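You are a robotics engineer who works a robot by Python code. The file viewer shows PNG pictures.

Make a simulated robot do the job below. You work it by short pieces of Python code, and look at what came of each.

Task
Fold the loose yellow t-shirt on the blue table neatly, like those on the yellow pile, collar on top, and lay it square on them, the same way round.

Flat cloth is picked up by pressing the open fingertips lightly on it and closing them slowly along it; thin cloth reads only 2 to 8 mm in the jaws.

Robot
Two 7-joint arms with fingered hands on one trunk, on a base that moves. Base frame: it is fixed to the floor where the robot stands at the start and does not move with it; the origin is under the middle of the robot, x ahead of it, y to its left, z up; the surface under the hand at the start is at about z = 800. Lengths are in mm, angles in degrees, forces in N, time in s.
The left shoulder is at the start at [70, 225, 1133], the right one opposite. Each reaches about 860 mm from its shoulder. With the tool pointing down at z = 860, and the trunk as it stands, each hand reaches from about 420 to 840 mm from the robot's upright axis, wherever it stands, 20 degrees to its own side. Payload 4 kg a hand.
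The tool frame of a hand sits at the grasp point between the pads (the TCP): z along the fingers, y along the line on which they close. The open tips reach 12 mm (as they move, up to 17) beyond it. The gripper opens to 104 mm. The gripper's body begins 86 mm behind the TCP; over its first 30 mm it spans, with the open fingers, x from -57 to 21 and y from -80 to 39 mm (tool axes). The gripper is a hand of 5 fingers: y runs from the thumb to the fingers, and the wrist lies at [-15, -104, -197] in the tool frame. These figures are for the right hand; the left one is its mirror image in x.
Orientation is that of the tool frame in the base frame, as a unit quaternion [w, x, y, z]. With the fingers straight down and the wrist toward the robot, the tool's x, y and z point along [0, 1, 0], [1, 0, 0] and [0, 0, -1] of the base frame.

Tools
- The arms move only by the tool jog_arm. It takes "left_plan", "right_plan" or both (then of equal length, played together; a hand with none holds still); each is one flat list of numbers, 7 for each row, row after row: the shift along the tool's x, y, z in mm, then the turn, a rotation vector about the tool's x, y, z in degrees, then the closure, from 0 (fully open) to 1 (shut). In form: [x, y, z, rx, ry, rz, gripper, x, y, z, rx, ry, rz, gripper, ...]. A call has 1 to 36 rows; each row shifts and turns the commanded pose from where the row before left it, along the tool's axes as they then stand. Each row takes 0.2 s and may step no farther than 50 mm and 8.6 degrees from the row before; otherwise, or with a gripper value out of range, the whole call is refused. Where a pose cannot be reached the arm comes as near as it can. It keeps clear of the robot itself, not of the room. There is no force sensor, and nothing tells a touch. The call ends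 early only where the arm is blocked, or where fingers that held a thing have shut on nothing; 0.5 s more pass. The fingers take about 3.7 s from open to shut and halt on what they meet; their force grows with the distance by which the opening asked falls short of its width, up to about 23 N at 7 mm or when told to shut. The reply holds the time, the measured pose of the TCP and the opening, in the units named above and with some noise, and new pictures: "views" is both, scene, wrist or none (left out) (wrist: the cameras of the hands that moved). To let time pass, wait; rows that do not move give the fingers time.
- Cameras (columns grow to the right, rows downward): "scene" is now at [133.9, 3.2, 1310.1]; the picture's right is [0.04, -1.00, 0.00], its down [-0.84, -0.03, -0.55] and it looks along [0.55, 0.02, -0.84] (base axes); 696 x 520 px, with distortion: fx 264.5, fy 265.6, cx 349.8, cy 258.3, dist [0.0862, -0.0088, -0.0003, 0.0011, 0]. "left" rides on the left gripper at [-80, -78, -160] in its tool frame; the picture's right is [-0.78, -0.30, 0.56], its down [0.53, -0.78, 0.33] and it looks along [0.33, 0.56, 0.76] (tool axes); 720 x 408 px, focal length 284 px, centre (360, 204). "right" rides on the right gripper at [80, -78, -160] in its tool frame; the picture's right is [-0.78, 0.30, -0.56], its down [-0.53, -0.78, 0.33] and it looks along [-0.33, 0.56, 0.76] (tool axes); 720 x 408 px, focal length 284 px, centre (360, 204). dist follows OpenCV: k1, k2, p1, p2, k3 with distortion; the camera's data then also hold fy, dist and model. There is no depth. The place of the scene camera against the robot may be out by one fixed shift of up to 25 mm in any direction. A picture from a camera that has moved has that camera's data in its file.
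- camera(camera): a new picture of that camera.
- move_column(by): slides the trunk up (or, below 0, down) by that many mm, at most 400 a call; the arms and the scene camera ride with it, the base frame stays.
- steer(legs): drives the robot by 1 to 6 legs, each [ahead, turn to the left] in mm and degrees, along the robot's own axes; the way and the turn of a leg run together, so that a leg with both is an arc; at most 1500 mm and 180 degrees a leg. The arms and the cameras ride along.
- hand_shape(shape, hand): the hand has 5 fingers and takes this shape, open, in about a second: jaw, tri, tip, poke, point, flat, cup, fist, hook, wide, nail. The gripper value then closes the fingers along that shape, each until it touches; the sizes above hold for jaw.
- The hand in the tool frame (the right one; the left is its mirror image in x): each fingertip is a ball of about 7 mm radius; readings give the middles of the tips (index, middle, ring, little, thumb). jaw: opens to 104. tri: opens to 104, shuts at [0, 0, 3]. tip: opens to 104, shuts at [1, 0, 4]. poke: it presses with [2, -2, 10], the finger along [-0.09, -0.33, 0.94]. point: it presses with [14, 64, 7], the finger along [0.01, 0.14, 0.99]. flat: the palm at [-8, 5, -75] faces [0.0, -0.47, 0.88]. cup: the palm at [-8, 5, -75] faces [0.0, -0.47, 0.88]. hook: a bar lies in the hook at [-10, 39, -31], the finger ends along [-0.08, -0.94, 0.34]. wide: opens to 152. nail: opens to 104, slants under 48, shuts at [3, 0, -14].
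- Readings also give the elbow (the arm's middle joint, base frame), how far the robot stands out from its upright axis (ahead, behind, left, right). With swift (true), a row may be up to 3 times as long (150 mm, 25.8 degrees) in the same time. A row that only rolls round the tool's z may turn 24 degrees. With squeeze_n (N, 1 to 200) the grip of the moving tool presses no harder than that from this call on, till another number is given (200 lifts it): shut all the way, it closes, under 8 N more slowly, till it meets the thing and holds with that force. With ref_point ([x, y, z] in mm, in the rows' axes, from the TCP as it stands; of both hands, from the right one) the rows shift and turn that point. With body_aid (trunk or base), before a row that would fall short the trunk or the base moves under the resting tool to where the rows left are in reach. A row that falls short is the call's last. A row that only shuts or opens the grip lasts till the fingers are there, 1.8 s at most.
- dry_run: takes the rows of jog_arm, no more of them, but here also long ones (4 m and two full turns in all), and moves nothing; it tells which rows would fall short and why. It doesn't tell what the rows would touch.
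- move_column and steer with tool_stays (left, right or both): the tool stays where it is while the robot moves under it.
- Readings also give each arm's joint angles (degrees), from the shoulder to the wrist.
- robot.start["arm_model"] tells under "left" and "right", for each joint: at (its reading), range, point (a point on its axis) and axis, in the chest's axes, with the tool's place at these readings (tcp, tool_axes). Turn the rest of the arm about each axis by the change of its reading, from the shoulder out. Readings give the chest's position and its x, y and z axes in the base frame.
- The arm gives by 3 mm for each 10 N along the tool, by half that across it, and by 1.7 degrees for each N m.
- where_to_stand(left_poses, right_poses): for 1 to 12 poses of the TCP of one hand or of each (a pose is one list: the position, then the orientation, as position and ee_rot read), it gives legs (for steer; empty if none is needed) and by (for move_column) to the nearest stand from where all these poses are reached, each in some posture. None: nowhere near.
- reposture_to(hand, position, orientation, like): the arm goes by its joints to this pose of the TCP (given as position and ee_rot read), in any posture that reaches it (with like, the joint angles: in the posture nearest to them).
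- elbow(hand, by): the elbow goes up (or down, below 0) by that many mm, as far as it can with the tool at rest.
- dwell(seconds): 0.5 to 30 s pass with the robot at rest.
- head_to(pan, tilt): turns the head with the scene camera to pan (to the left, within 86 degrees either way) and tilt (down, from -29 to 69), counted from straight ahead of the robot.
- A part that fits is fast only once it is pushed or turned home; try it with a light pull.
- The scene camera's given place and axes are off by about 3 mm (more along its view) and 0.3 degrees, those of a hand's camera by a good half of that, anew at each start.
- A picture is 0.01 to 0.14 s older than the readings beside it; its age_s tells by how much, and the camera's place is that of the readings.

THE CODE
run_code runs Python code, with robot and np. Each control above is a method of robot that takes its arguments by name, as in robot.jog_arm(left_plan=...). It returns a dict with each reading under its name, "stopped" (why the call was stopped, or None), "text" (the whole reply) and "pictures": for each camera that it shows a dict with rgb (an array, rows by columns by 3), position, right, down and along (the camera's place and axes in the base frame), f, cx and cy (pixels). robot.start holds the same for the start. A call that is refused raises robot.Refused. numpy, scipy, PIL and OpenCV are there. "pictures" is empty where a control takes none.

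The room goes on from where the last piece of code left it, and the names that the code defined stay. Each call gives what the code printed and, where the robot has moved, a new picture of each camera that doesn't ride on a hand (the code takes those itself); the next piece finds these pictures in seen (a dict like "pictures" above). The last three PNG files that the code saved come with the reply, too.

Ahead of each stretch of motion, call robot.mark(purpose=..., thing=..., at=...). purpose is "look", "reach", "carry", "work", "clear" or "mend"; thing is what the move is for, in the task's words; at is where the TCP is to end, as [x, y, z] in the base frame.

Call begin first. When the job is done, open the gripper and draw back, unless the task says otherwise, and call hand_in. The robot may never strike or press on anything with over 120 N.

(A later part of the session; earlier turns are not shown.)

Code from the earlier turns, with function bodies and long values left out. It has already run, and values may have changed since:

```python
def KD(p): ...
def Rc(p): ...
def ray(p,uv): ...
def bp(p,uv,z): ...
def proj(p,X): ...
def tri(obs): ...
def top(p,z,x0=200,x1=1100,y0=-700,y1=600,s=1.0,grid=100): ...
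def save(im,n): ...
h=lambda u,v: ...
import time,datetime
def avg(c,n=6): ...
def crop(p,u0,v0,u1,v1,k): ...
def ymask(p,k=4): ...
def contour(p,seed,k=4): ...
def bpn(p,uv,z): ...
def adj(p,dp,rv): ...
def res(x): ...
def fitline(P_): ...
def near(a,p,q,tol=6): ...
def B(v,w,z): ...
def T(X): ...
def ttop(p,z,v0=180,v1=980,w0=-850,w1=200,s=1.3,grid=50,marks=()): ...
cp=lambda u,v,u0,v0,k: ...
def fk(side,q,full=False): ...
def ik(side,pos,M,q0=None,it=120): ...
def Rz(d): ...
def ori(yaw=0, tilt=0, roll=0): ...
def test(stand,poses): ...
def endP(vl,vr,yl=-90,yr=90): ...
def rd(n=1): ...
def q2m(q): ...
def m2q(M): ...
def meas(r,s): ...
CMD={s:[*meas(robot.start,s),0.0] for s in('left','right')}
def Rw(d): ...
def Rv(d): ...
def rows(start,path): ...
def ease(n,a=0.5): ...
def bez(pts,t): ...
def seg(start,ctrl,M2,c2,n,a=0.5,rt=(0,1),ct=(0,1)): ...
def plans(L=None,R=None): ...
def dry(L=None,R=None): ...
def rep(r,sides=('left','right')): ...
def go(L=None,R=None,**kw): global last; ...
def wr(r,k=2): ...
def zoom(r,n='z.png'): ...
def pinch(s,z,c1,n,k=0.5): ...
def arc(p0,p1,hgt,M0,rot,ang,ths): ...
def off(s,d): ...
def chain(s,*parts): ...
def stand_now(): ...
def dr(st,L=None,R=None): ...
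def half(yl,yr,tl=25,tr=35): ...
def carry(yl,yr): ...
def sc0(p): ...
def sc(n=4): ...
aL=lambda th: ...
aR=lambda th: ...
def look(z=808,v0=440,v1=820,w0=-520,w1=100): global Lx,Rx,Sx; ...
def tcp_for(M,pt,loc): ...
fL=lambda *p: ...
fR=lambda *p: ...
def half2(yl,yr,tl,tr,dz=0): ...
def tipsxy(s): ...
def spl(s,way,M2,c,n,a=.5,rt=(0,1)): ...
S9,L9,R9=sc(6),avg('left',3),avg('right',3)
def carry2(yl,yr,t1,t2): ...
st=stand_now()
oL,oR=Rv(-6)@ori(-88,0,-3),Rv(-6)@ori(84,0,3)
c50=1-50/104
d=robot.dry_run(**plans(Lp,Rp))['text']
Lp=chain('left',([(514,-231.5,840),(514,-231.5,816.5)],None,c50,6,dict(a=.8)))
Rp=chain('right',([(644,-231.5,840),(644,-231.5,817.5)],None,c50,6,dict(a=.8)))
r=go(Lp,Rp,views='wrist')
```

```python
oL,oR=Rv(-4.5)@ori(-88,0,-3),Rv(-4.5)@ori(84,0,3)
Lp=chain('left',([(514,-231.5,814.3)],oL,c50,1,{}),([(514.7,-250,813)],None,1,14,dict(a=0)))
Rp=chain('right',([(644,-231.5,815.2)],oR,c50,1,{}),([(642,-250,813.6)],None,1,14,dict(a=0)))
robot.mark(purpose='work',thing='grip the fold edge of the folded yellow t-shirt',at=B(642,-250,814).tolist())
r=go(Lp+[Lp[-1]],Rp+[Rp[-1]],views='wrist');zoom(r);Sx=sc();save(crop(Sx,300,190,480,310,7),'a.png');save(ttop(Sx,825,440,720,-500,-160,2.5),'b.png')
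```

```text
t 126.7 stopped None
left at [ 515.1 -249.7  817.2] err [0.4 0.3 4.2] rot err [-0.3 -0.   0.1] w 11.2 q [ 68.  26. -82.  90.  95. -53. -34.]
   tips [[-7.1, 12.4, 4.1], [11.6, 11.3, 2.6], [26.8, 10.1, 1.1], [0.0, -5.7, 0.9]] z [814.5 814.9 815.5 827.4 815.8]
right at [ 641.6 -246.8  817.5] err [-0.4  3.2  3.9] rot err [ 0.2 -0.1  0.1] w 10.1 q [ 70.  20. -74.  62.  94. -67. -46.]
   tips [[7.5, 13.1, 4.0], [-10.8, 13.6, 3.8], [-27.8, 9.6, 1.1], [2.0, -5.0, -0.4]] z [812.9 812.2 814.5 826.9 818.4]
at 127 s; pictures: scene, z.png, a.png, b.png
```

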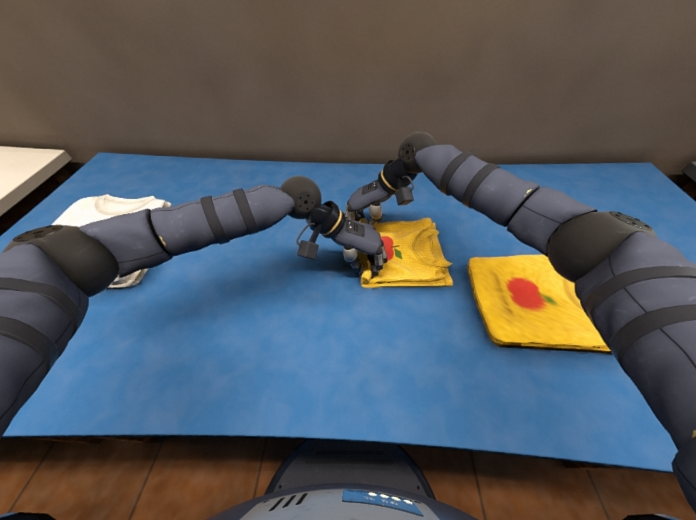

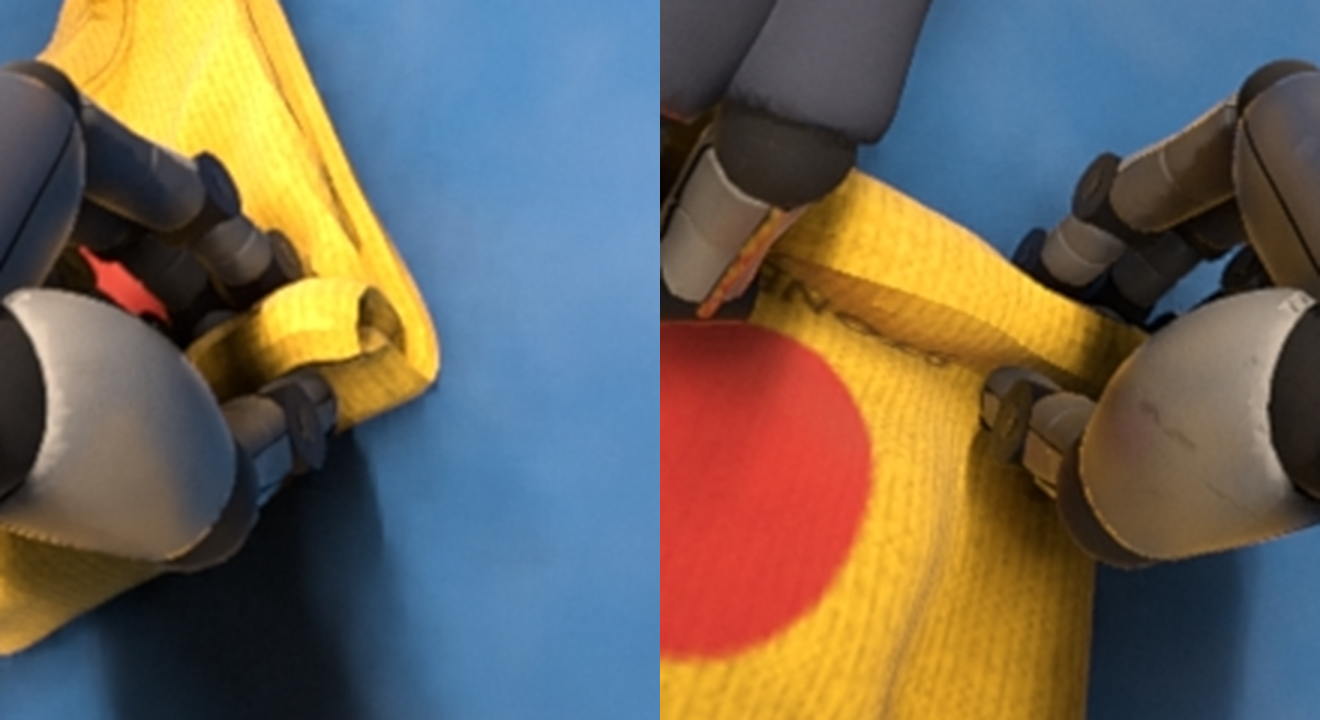

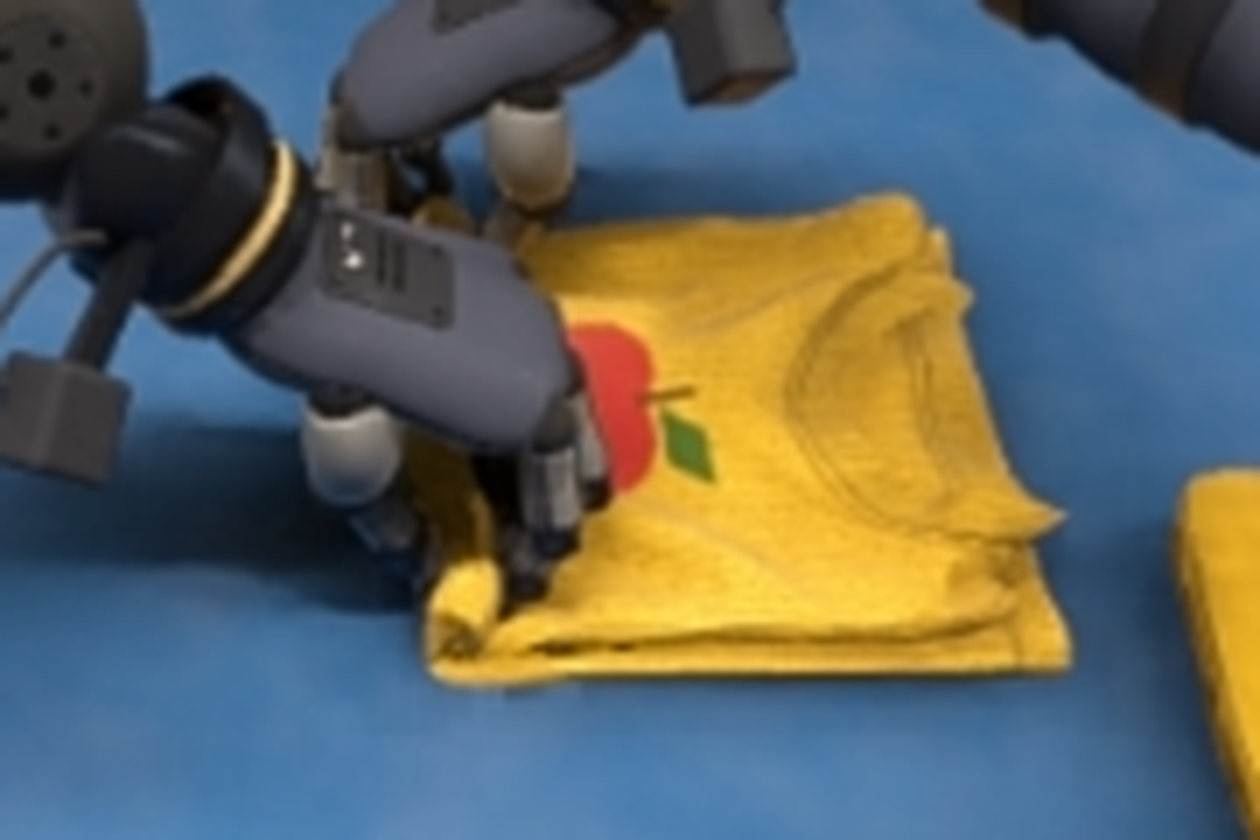

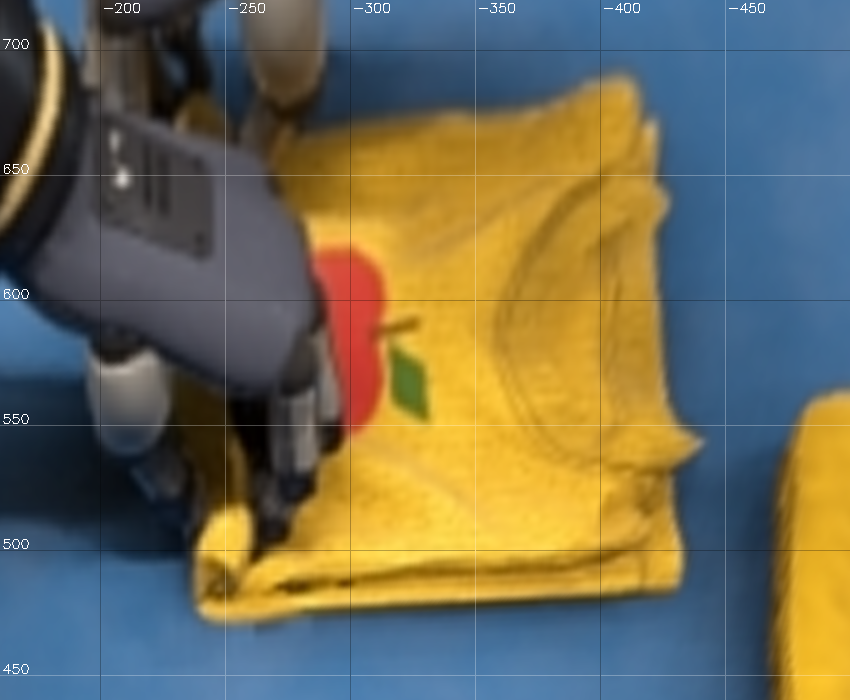

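```python
oL0,oR0=ori(-88,0,-3),ori(84,0,3)
Lp=spl('left',[(514,-272,860),(513,-335,935),(510,-395,1005),(505,-415,1070)],Rv(-10)@oL0,1,17,a=.6)
Rp=spl('right',[(642,-272,860),(642,-335,935),(640,-395,1005),(635,-415,1070)],Rv(-10)@oR0,1,17,a=.6)
robot.mark(purpose='carry',thing='folded yellow t-shirt onto the yellow pile',at=B(528,-515,862).tolist())
d=robot.dry_run(**plans(Lp,Rp))['text'];print(d[:300])
if d.startswith('every'):
    r=go(Lp,Rp,views='wrist');Sx=sc();save(crop(Sx,330,60,600,330,4),'a.png');save(np.hstack([r['pictures'][s]['rgb'] for s in('left','right')]),'c.png')
```

```text
every row is in reach
left fingertips at the last pose, as now bent (base frame): [[633.0, -177.0, 1069.0], [648.0, -168.0, 1069.0], [662.0, -157.0, 1070.0], [675.0, -149.0, 1082.0], [630.0, -157.0, 1069.0]]
right fingertips at the last pose, as now bent (base frame): [[742.0, -96.0, 1065.0], [758.0
t 130.6 stopped None
left at [ 505.  -415.3 1070.5] err [-0.  -0.3  0.5] rot err [-0.1  0.1 -0.1] w 10.6 q [ 92.   1. -72.  77. 103. -64. -15.]
   tips [[-7.1, 12.4, 4.1], [10.2, 12.7, 3.6], [28.1, 8.8, 1.0], [-1.3, -5.4, 0.9]] z [1069.1 1068.6 1069.4 1081.3 1068.7]
right at [ 635.  -415.  1070.7] err [0.  0.  0.7] rot err [ 0.4 -0.1  0.2] w 7.3 q [ 94.  35. -67.  65. 104. -98. -46.]
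   tips [[8.5, 11.9, 5.1], [-10.0, 12.8, 4.4], [-28.9, 6.3, 1.6], [2.2, -5.9, 0.9]] z [1064.  1063.9 1067.2 1079.  1070.9]
at 132 s; pictures: scene, a.png, c.png
```

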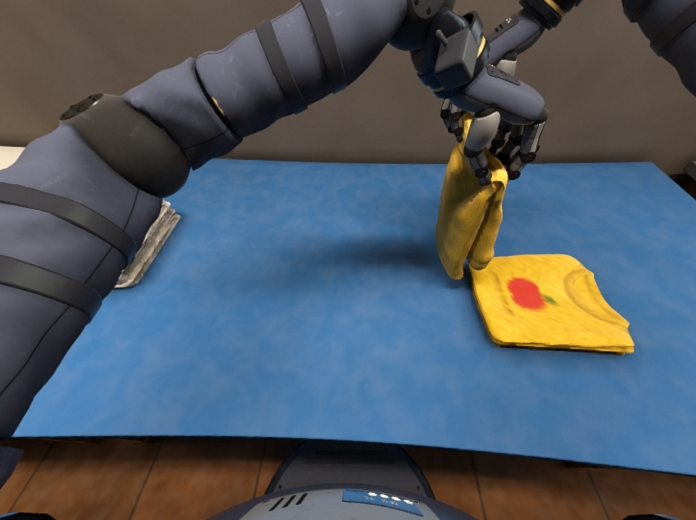

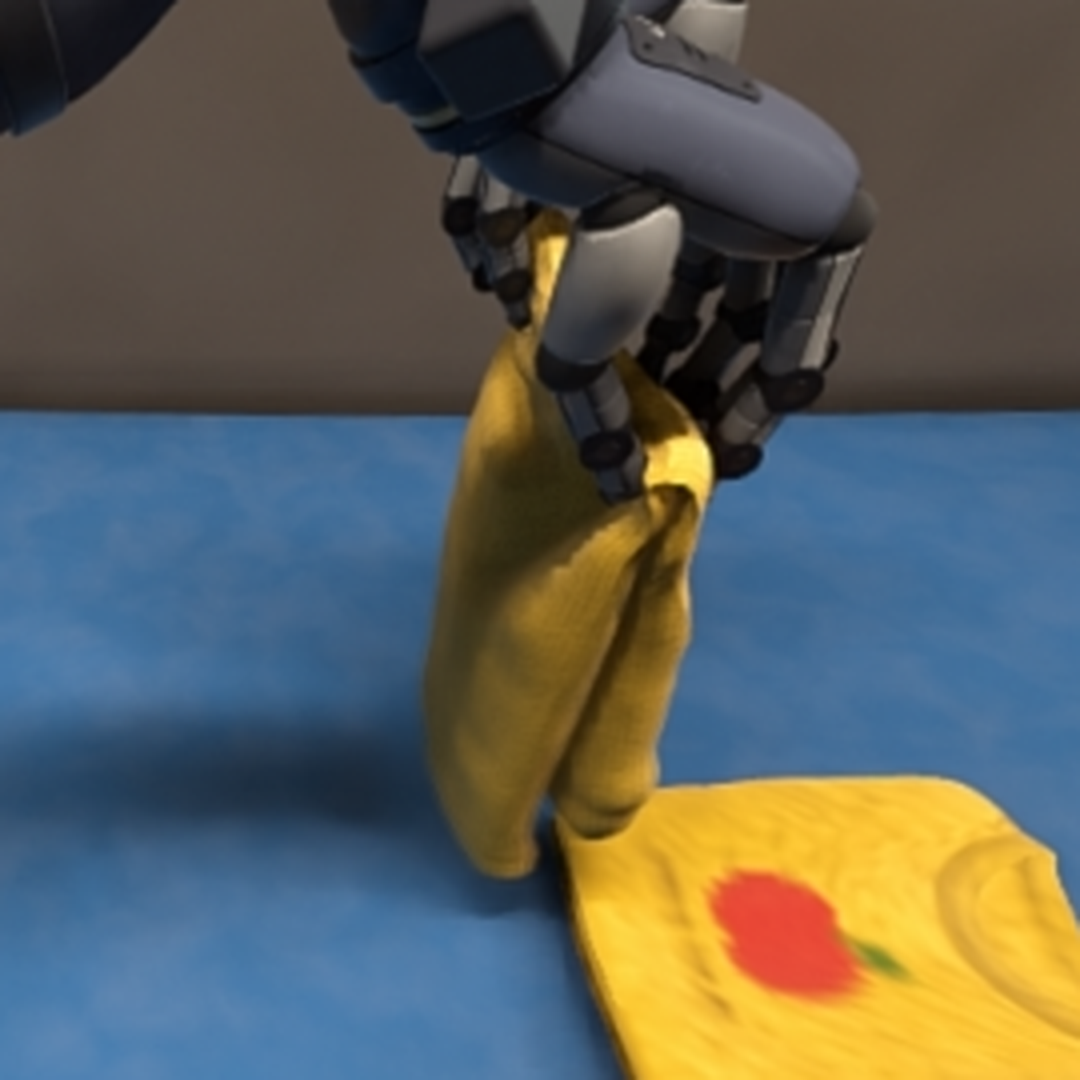

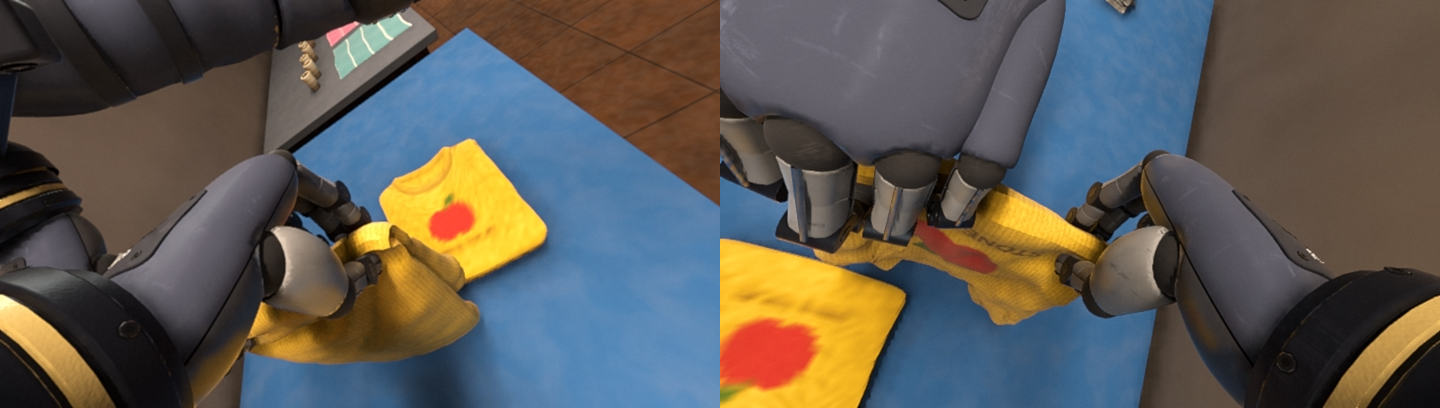

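```python
Lx,Rx=avg('left',4),avg('right',4)
for nm,s_,l_ in [('hem near',(500,878),(479,315)),('shoulder near',(610,836),(463,284))]:
    X,e=tri([(Sx,cp(*s_,330,60,4)),(Lx,l_)]);print(nm,T(X).round(1),e)
save(crop(Lx,230,200,520,380,5),'a.png');save(crop(Rx,70,160,400,340,4),'b.png')
def land(dw=0):
    o1,o2=Rv(-15),Rv(-32)
    return ([((470,-600,1070),Rv(-10)@Rz(-15)@oL0),((406,-740,1060),o1@oL0),((403,-620,950),o2@oL0),((400,-505,862),o2@oL0),((400,-450,862),o1@oL0)],
            [((595,-630,1070),Rv(-10)@Rz(-15)@oR0),((536,-736,1060),o1@oR0),((533,-616,950),o2@oR0),((530,-501,862),o2@oR0),((530,-450,862),o1@oR0)])
st=stand_now()
for hd in(-20,-24,-28,-32): print(hd,dr((st[0],st[1],hd,st[3]),*land()))
```

```text
hem near [ 485.3 -424.2  847.2] [4.6, 4.6]
shoulder near [ 479.  -452.4  894. ] [9.8, 9.8]
-20 left hand would fall short: row 2 (row 2: the arm would meet the robot's body; short by 10.0 mm and 1.0 degrees)
-24 right hand would fall short: row 2 (row 2: the arm is stretched; short by 101.0 mm and 13.0 degrees)
-28 left hand would fall short: row 2 (row 2: the arm would meet the other arm; short by 18.0 mm and 2.0 degrees) | right hand would fall short: row 1, 2 (row 1: joint 4 at its end (1 is at the shoulder); short by 23.0 mm and 2.0 degrees)
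-32 right hand would fall short: row 1, 2, 3 (row 1: the arm is stretched; short by 47.0 mm and 5.0 degrees)
at 132 s; pictures: scene, a.png, b.png
```

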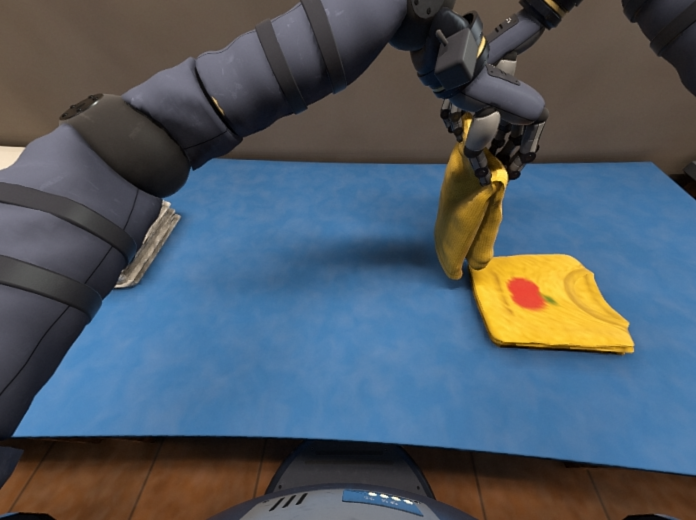

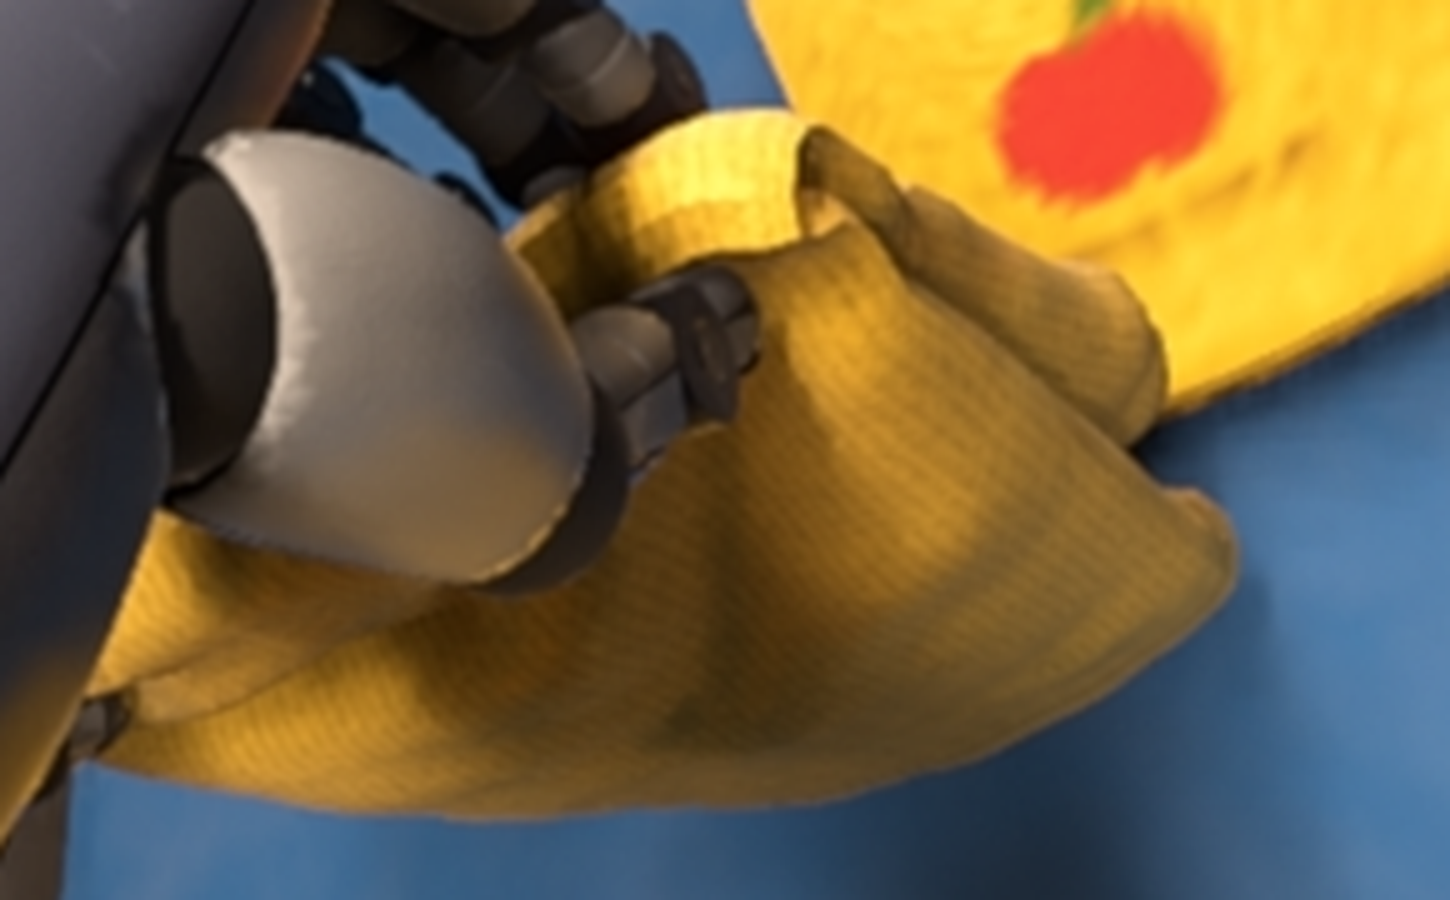

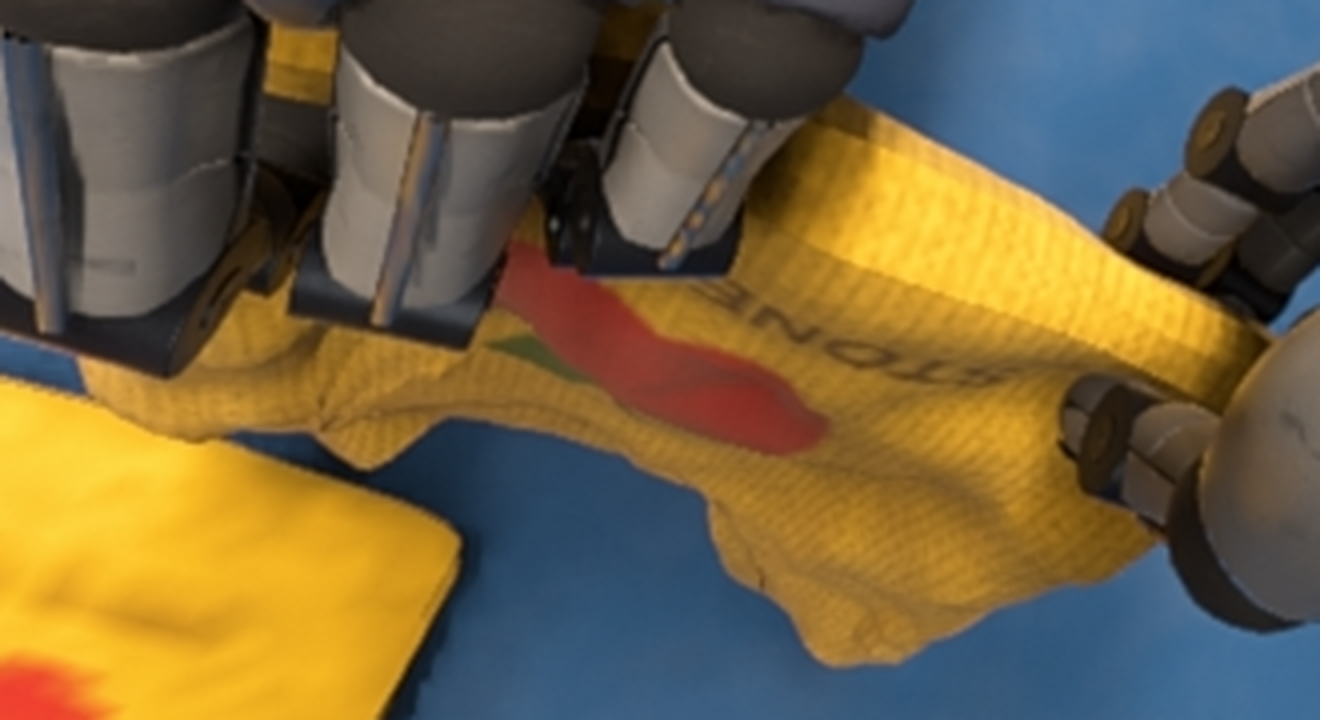

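```python
def land(t1,t2=34,w0=-722,yr=84):
    o1,o2=Rv(-t1),Rv(-t2);oR_=ori(yr,0,3);om=Rv(-(10+t1)/2)@Rz(-10)
    return ([((395,-675,1090),om@oL0),((406,w0-2,1075),o1@oL0),((405,-680,1020),o1@oL0),((403,-610,950),o2@oL0),((400,-490,862),o2@oL0),((400,-440,862),Rv(-15)@oL0)],
            [((523,-698,1090),om@oR_),((536,w0+2,1075),o1@oR_),((535,-676,1020),o1@oR_),((533,-606,950),o2@oR_),((530,-486,862),o2@oR_),((530,-440,862),Rv(-15)@oR_)])
st=stand_now()
for dz in(30,100):
  for hd in(-21,-24,-27):
    for t1 in(25,33): print(dz,hd,t1,dr((st[0],st[1],hd,st[3]+dz),*land(t1)))
```

```text
30 -21 25 every row is in reach
30 -21 33 every row is in reach
30 -24 25 every row is in reach
30 -24 33 every row is in reach
30 -27 25 every row is in reach
30 -27 33 every row is in reach
100 -21 25 every row is in reach
100 -21 33 every row is in reach
100 -24 25 every row is in reach
100 -24 33 every row is in reach
100 -27 25 every row is in reach
100 -27 33 every row is in reach
at 132 s; pictures: scene
```

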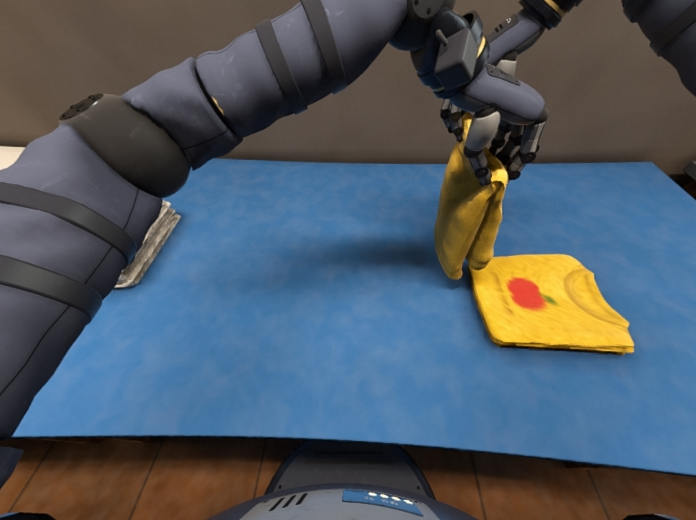

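```python
robot.mark(purpose='carry',thing='folded yellow t-shirt onto the yellow pile',at=B(530,-486,862).tolist())
r=robot.move_column(by=50);print(r['stopped'],r['left_gripper_width'],r['right_gripper_width'])
r=robot.steer(legs=[[0,-26]]);last=r
print(r['stopped'],stand_now(),r['left_gripper_width'],r['right_gripper_width'])
for s in('left','right'): CMD[s]=[*meas(r,s),1.0];print(CMD[s][0].round(1))
Sx=sc();save(ttop(Sx,834,300,640,-800,-420,2.5),'a.png')
```

```text
None 10.6 7.3
None (np.float64(31.719739803438536), np.float64(-230.96588082832096), np.float64(-23.455404916881243), np.float64(1181.4)) 10.4 6.7
[ 377.8 -602.2 1120. ]
[ 495.5 -658.4 1120.4]
at 137 s; pictures: scene, a.png
```

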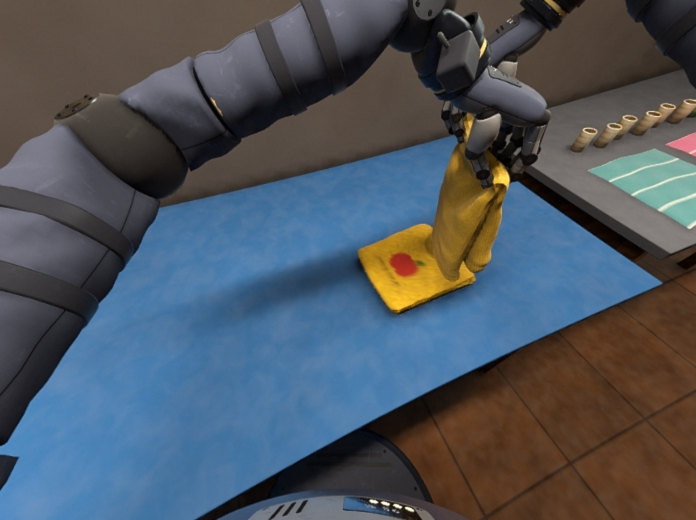

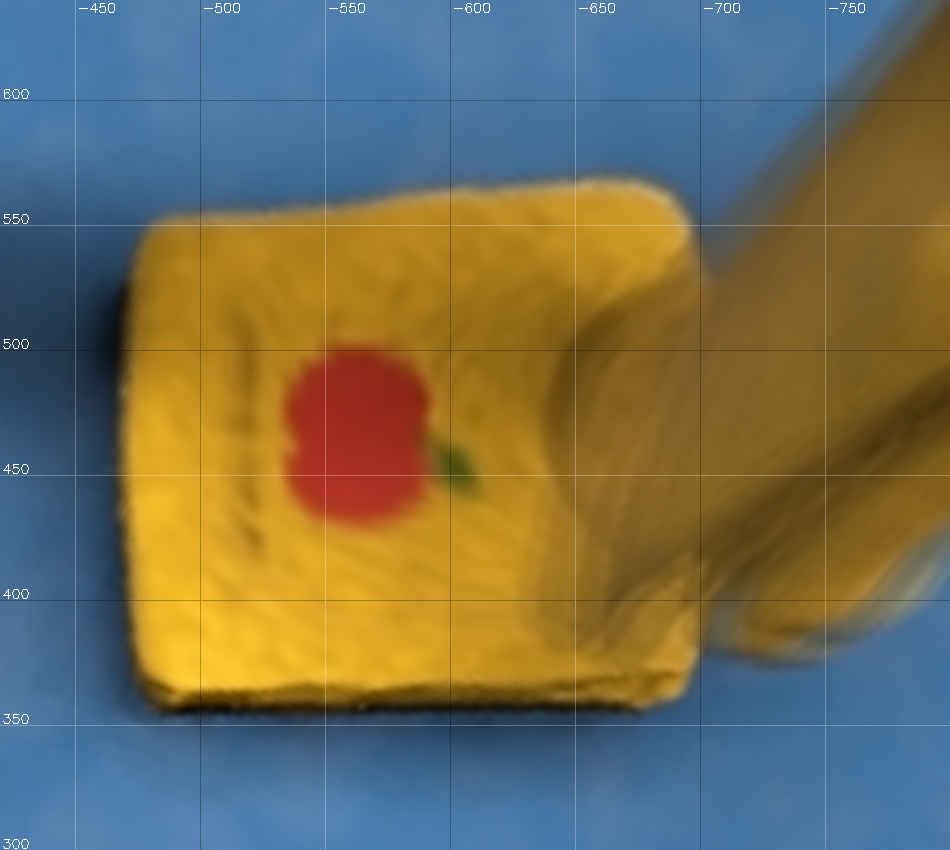

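```python
o1=Rv(-25)
Lp=spl('left',[(393,-670,1108),(406,-722,1074)],o1@oL0,1,12,a=.9)
Rp=spl('right',[(517,-694,1108),(534,-718,1074)],o1@oR0,1,12,a=.9)
d=robot.dry_run(**plans(Lp,Rp))['text'];print(d[:300])
if d.startswith('every'):
    r=go(Lp,Rp);time.sleep(2)
    Sx=sc(2);Lx,Rx=avg('left',1),avg('right',1)
    save(crop(Sx,350,90,620,340,4),'a.png');save(np.hstack([Lx['rgb'],Rx['rgb']]),'c.png')
```

```text
every row is in reach
left fingertips at the last pose, as now bent (base frame): [[673.0, -496.0, 1077.0], [688.0, -488.0, 1076.0], [702.0, -476.0, 1075.0], [714.0, -466.0, 1087.0], [669.0, -477.0, 1072.0]]
right fingertips at the last pose, as now bent (base frame): [[777.0, -417.0, 1065.0], [795.
t 140.7 stopped None
left at [ 406.  -721.5 1074. ] err [-0.   0.5  0. ] rot err [ 0.3  0.2 -0.2] w 10.4 q [ 93.  -7. -89.  70.  78. -30.  20.]
   tips [[-4.4, 12.8, 3.3], [10.2, 12.7, 3.6], [28.1, 8.8, 1.0], [-1.0, -5.0, 0.5]] z [1076.6 1075.4 1074.9 1086.  1071.5]
right at [ 534.5 -717.3 1073.8] err [ 0.5  0.7 -0.2] rot err [ 0.1  0.1 -0.2] w 4.5 q [  96.   22.  -76.   40.   94. -104.  -85.]
   tips [[3.7, 12.0, 5.2], [-11.7, 11.6, 4.4], [-28.5, 4.3, 1.2], [0.2, -7.2, 2.7]] z [1064.1 1064.9 1070.7 1082.1 1074.4]
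at 141 s; pictures: scene, a.png, c.png
```

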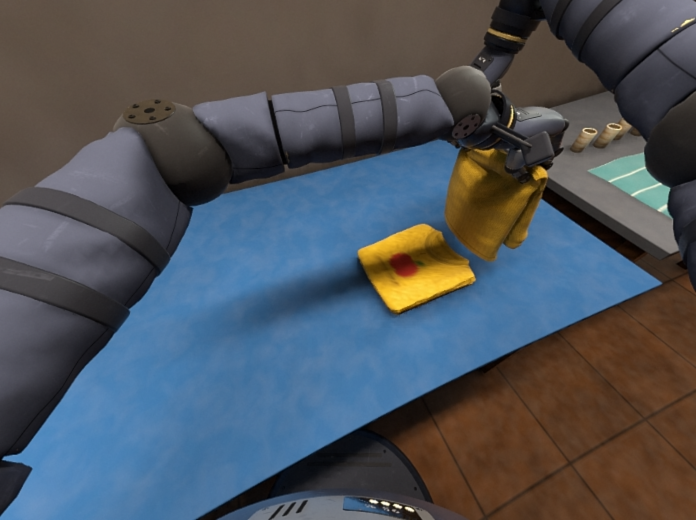

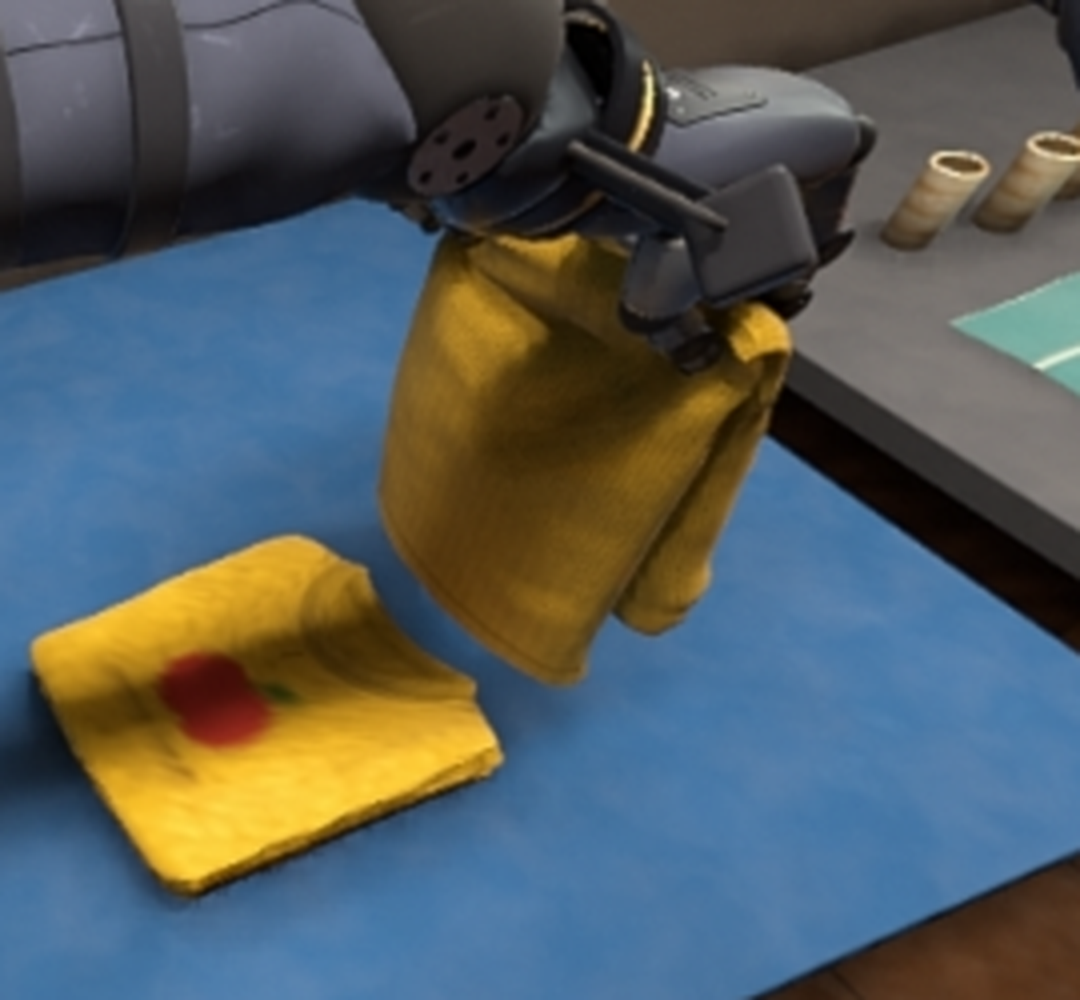

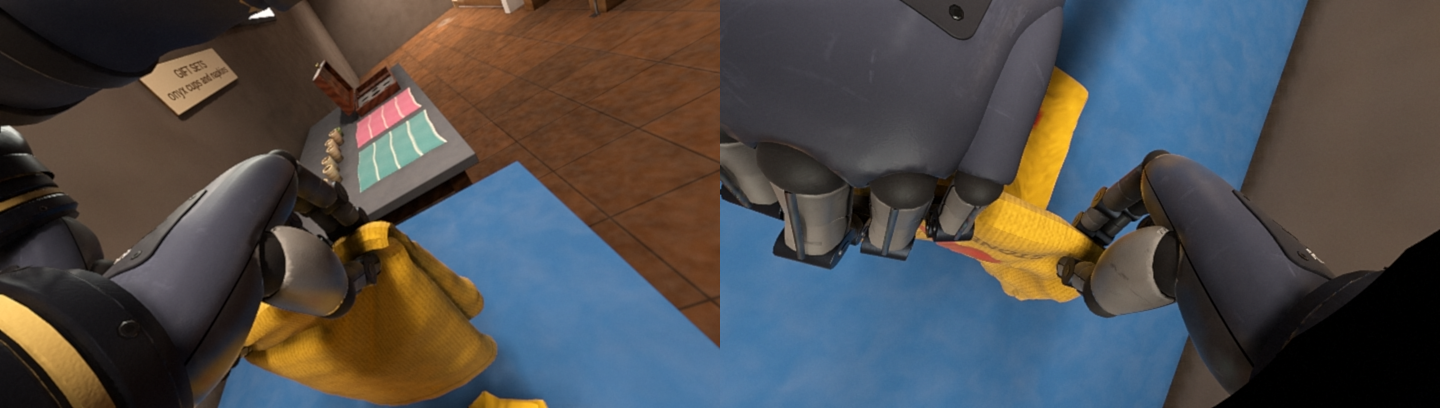

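```python
o2=Rv(-34)
Lp=spl('left',[(406,-705,1046),(403,-650,996),(400,-585,936),(397,-522,884)],o2@oL0,1,15,a=.6)
Rp=spl('right',[(534,-701,1046),(531,-646,996),(528,-581,936),(525,-519,884)],o2@oR0,1,15,a=.6)
d=robot.dry_run(**plans(Lp,Rp))['text'];print(d[:300])
def look2(z=850):
    global Sx,Lx,Rx
    Sx=sc(4);Lx,Rx=avg('left',2),avg('right',2)
    save(crop(Sx,320,170,540,340,6),'a.png');save(np.hstack([Lx['rgb'],Rx['rgb']]),'c.png')
    out=[(364,-480),(371,-695),(414,-711),(520,-707),(567,-685),(553,-478),(460,-468)]
    save(np.hstack([ttop(p,z,320,620,-780,-410,1.4,marks=out) for p in(Sx,Lx,Rx)]),'b.png')
if d.startswith('every'):
    r=go(Lp,Rp);look2(845)
```

```text
every row is in reach
left fingertips at the last pose, as now bent (base frame): [[582.0, -318.0, 889.0], [595.0, -310.0, 888.0], [609.0, -298.0, 886.0], [620.0, -286.0, 897.0], [578.0, -301.0, 882.0]]
right fingertips at the last pose, as now bent (base frame): [[691.0, -241.0, 873.0], [705.0, -23
t 144.5 stopped None
left at [ 397.6 -521.5  884.4] err [0.6 0.5 0.4] rot err [ 0.2  0.3 -0. ] w 10.4 q [ 56.  29. -86. 108.  24. -19.  40.]
   tips [[-4.4, 12.8, 3.3], [10.2, 12.7, 3.6], [28.1, 8.8, 1.0], [-1.0, -5.0, 0.5]] z [889.1 887.8 886.5 896.6 881.3]
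right at [ 526.6 -517.5  883.7] err [ 1.6  1.5 -0.3] rot err [-0.1 -0.2 -0.1] w 3.9 q [ 79.  15. -87.  73.  82. -85. -49.]
   tips [[1.4, 11.9, 5.2], [-12.3, 9.6, 4.3], [-28.0, 2.4, 0.0], [0.2, -7.2, 2.7]] z [872.7 875.  882.9 891.7 885.5]
at 145 s; pictures: scene, a.png, c.png, b.png
```

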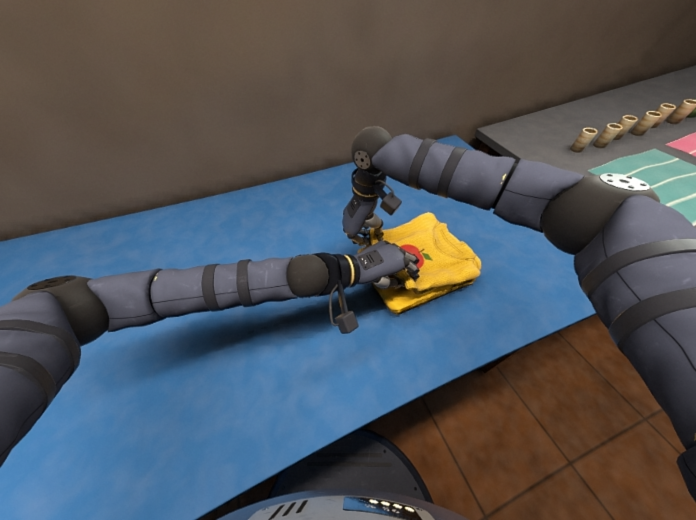

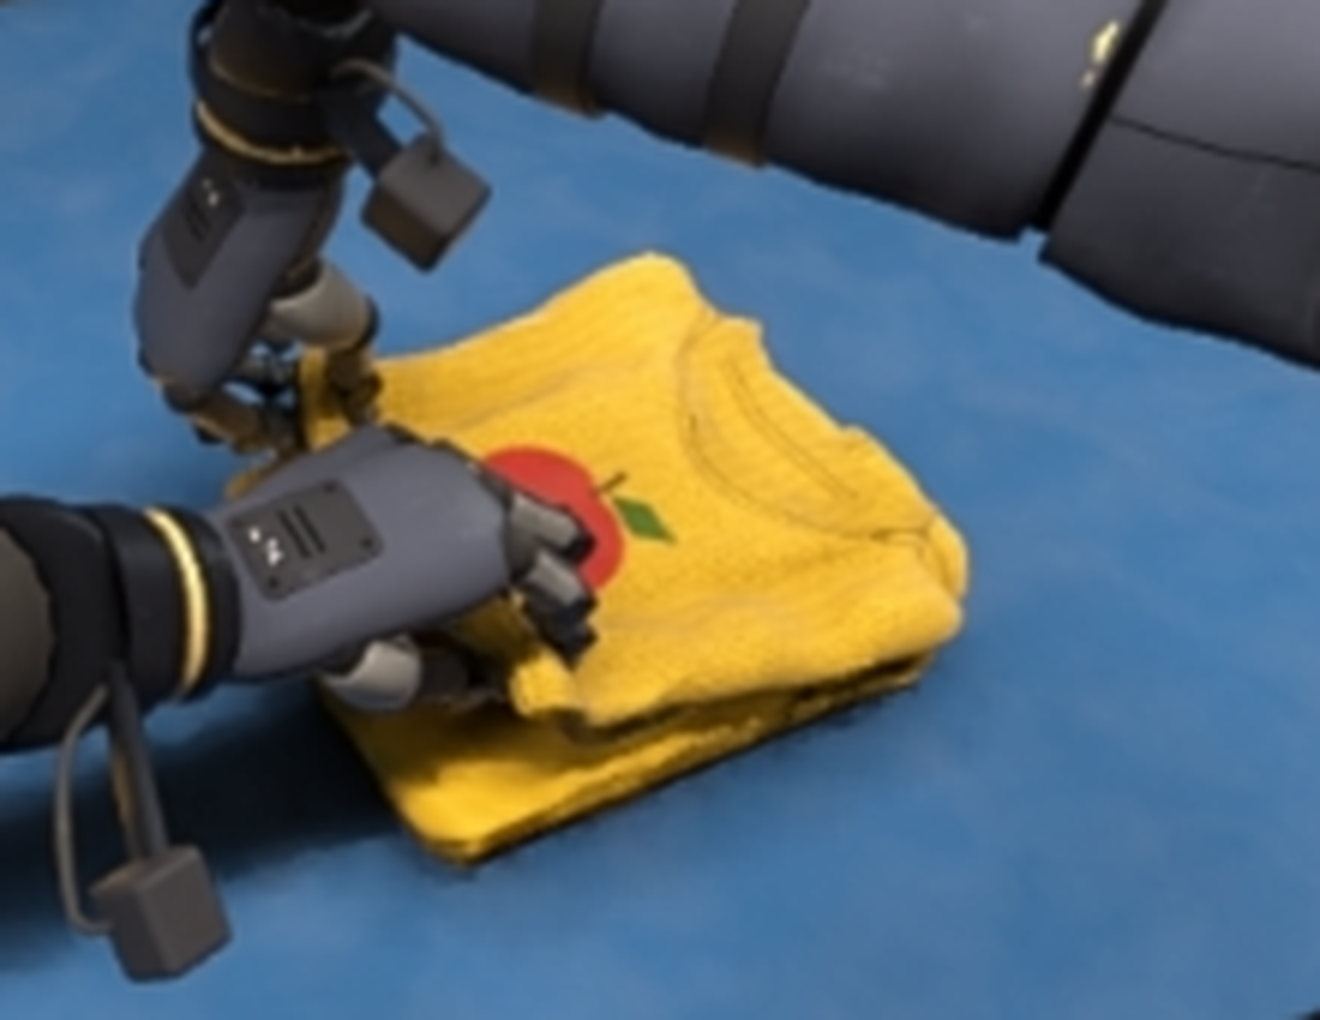

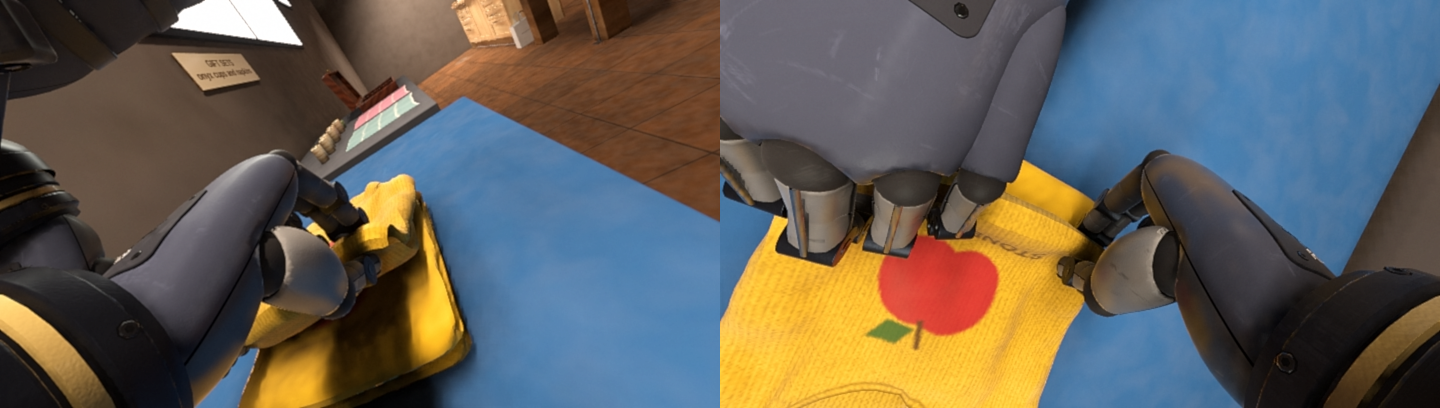

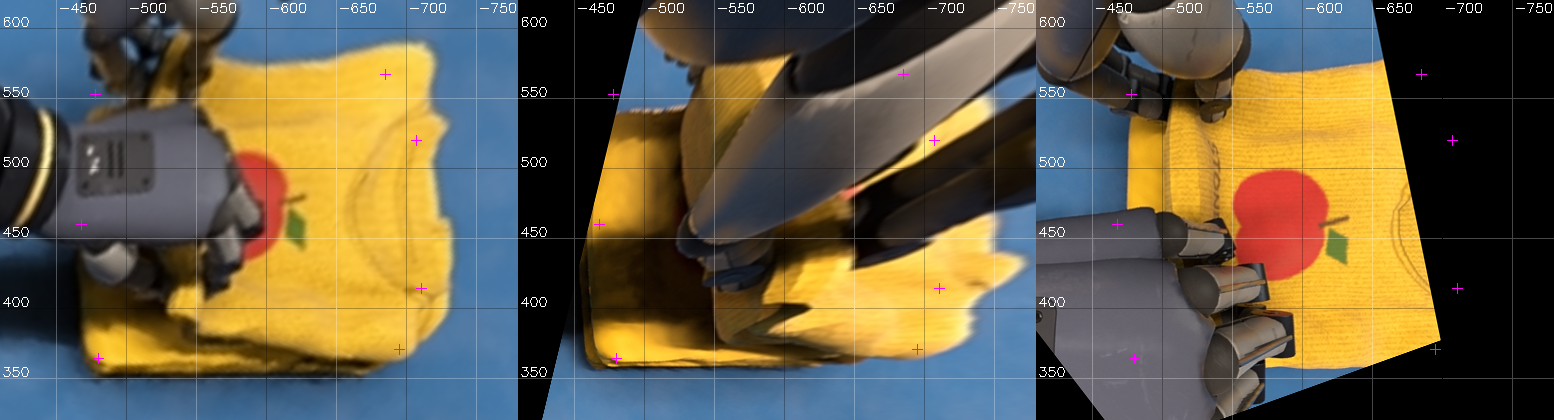

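```python
Lp=chain('left',([(396,-503,872),(396,-495,861)],None,1,5,{}));Rp=chain('right',([(524,-501,872),(523,-493,861)],None,1,5,{}))
r=go(Lp,Rp);look2(860)
```

```text
t 146.9 stopped None
left at [ 396.3 -494.7  861.1] err [0.3 0.3 0.1] rot err [ 0.2  0.3 -0. ] w 10.4 q [ 52.  33. -86. 110.  21. -17.  39.]
   tips [[-4.4, 12.8, 3.3], [10.2, 12.7, 3.6], [28.1, 8.8, 1.0], [-1.0, -5.0, 0.5]] z [865.8 864.5 863.2 873.3 858. ]
right at [ 523.7 -492.9  861.5] err [0.7 0.1 0.5] rot err [-0. -0. -0.] w 3.9 q [ 77.  13. -88.  72.  80. -83. -47.]
   tips [[1.4, 11.9, 5.2], [-12.3, 9.6, 4.3], [-28.2, 4.0, 0.3], [0.2, -7.2, 2.7]] z [850.5 852.8 859.5 869.4 863.3]
at 149 s; pictures: scene, a.png, c.png, b.png
```

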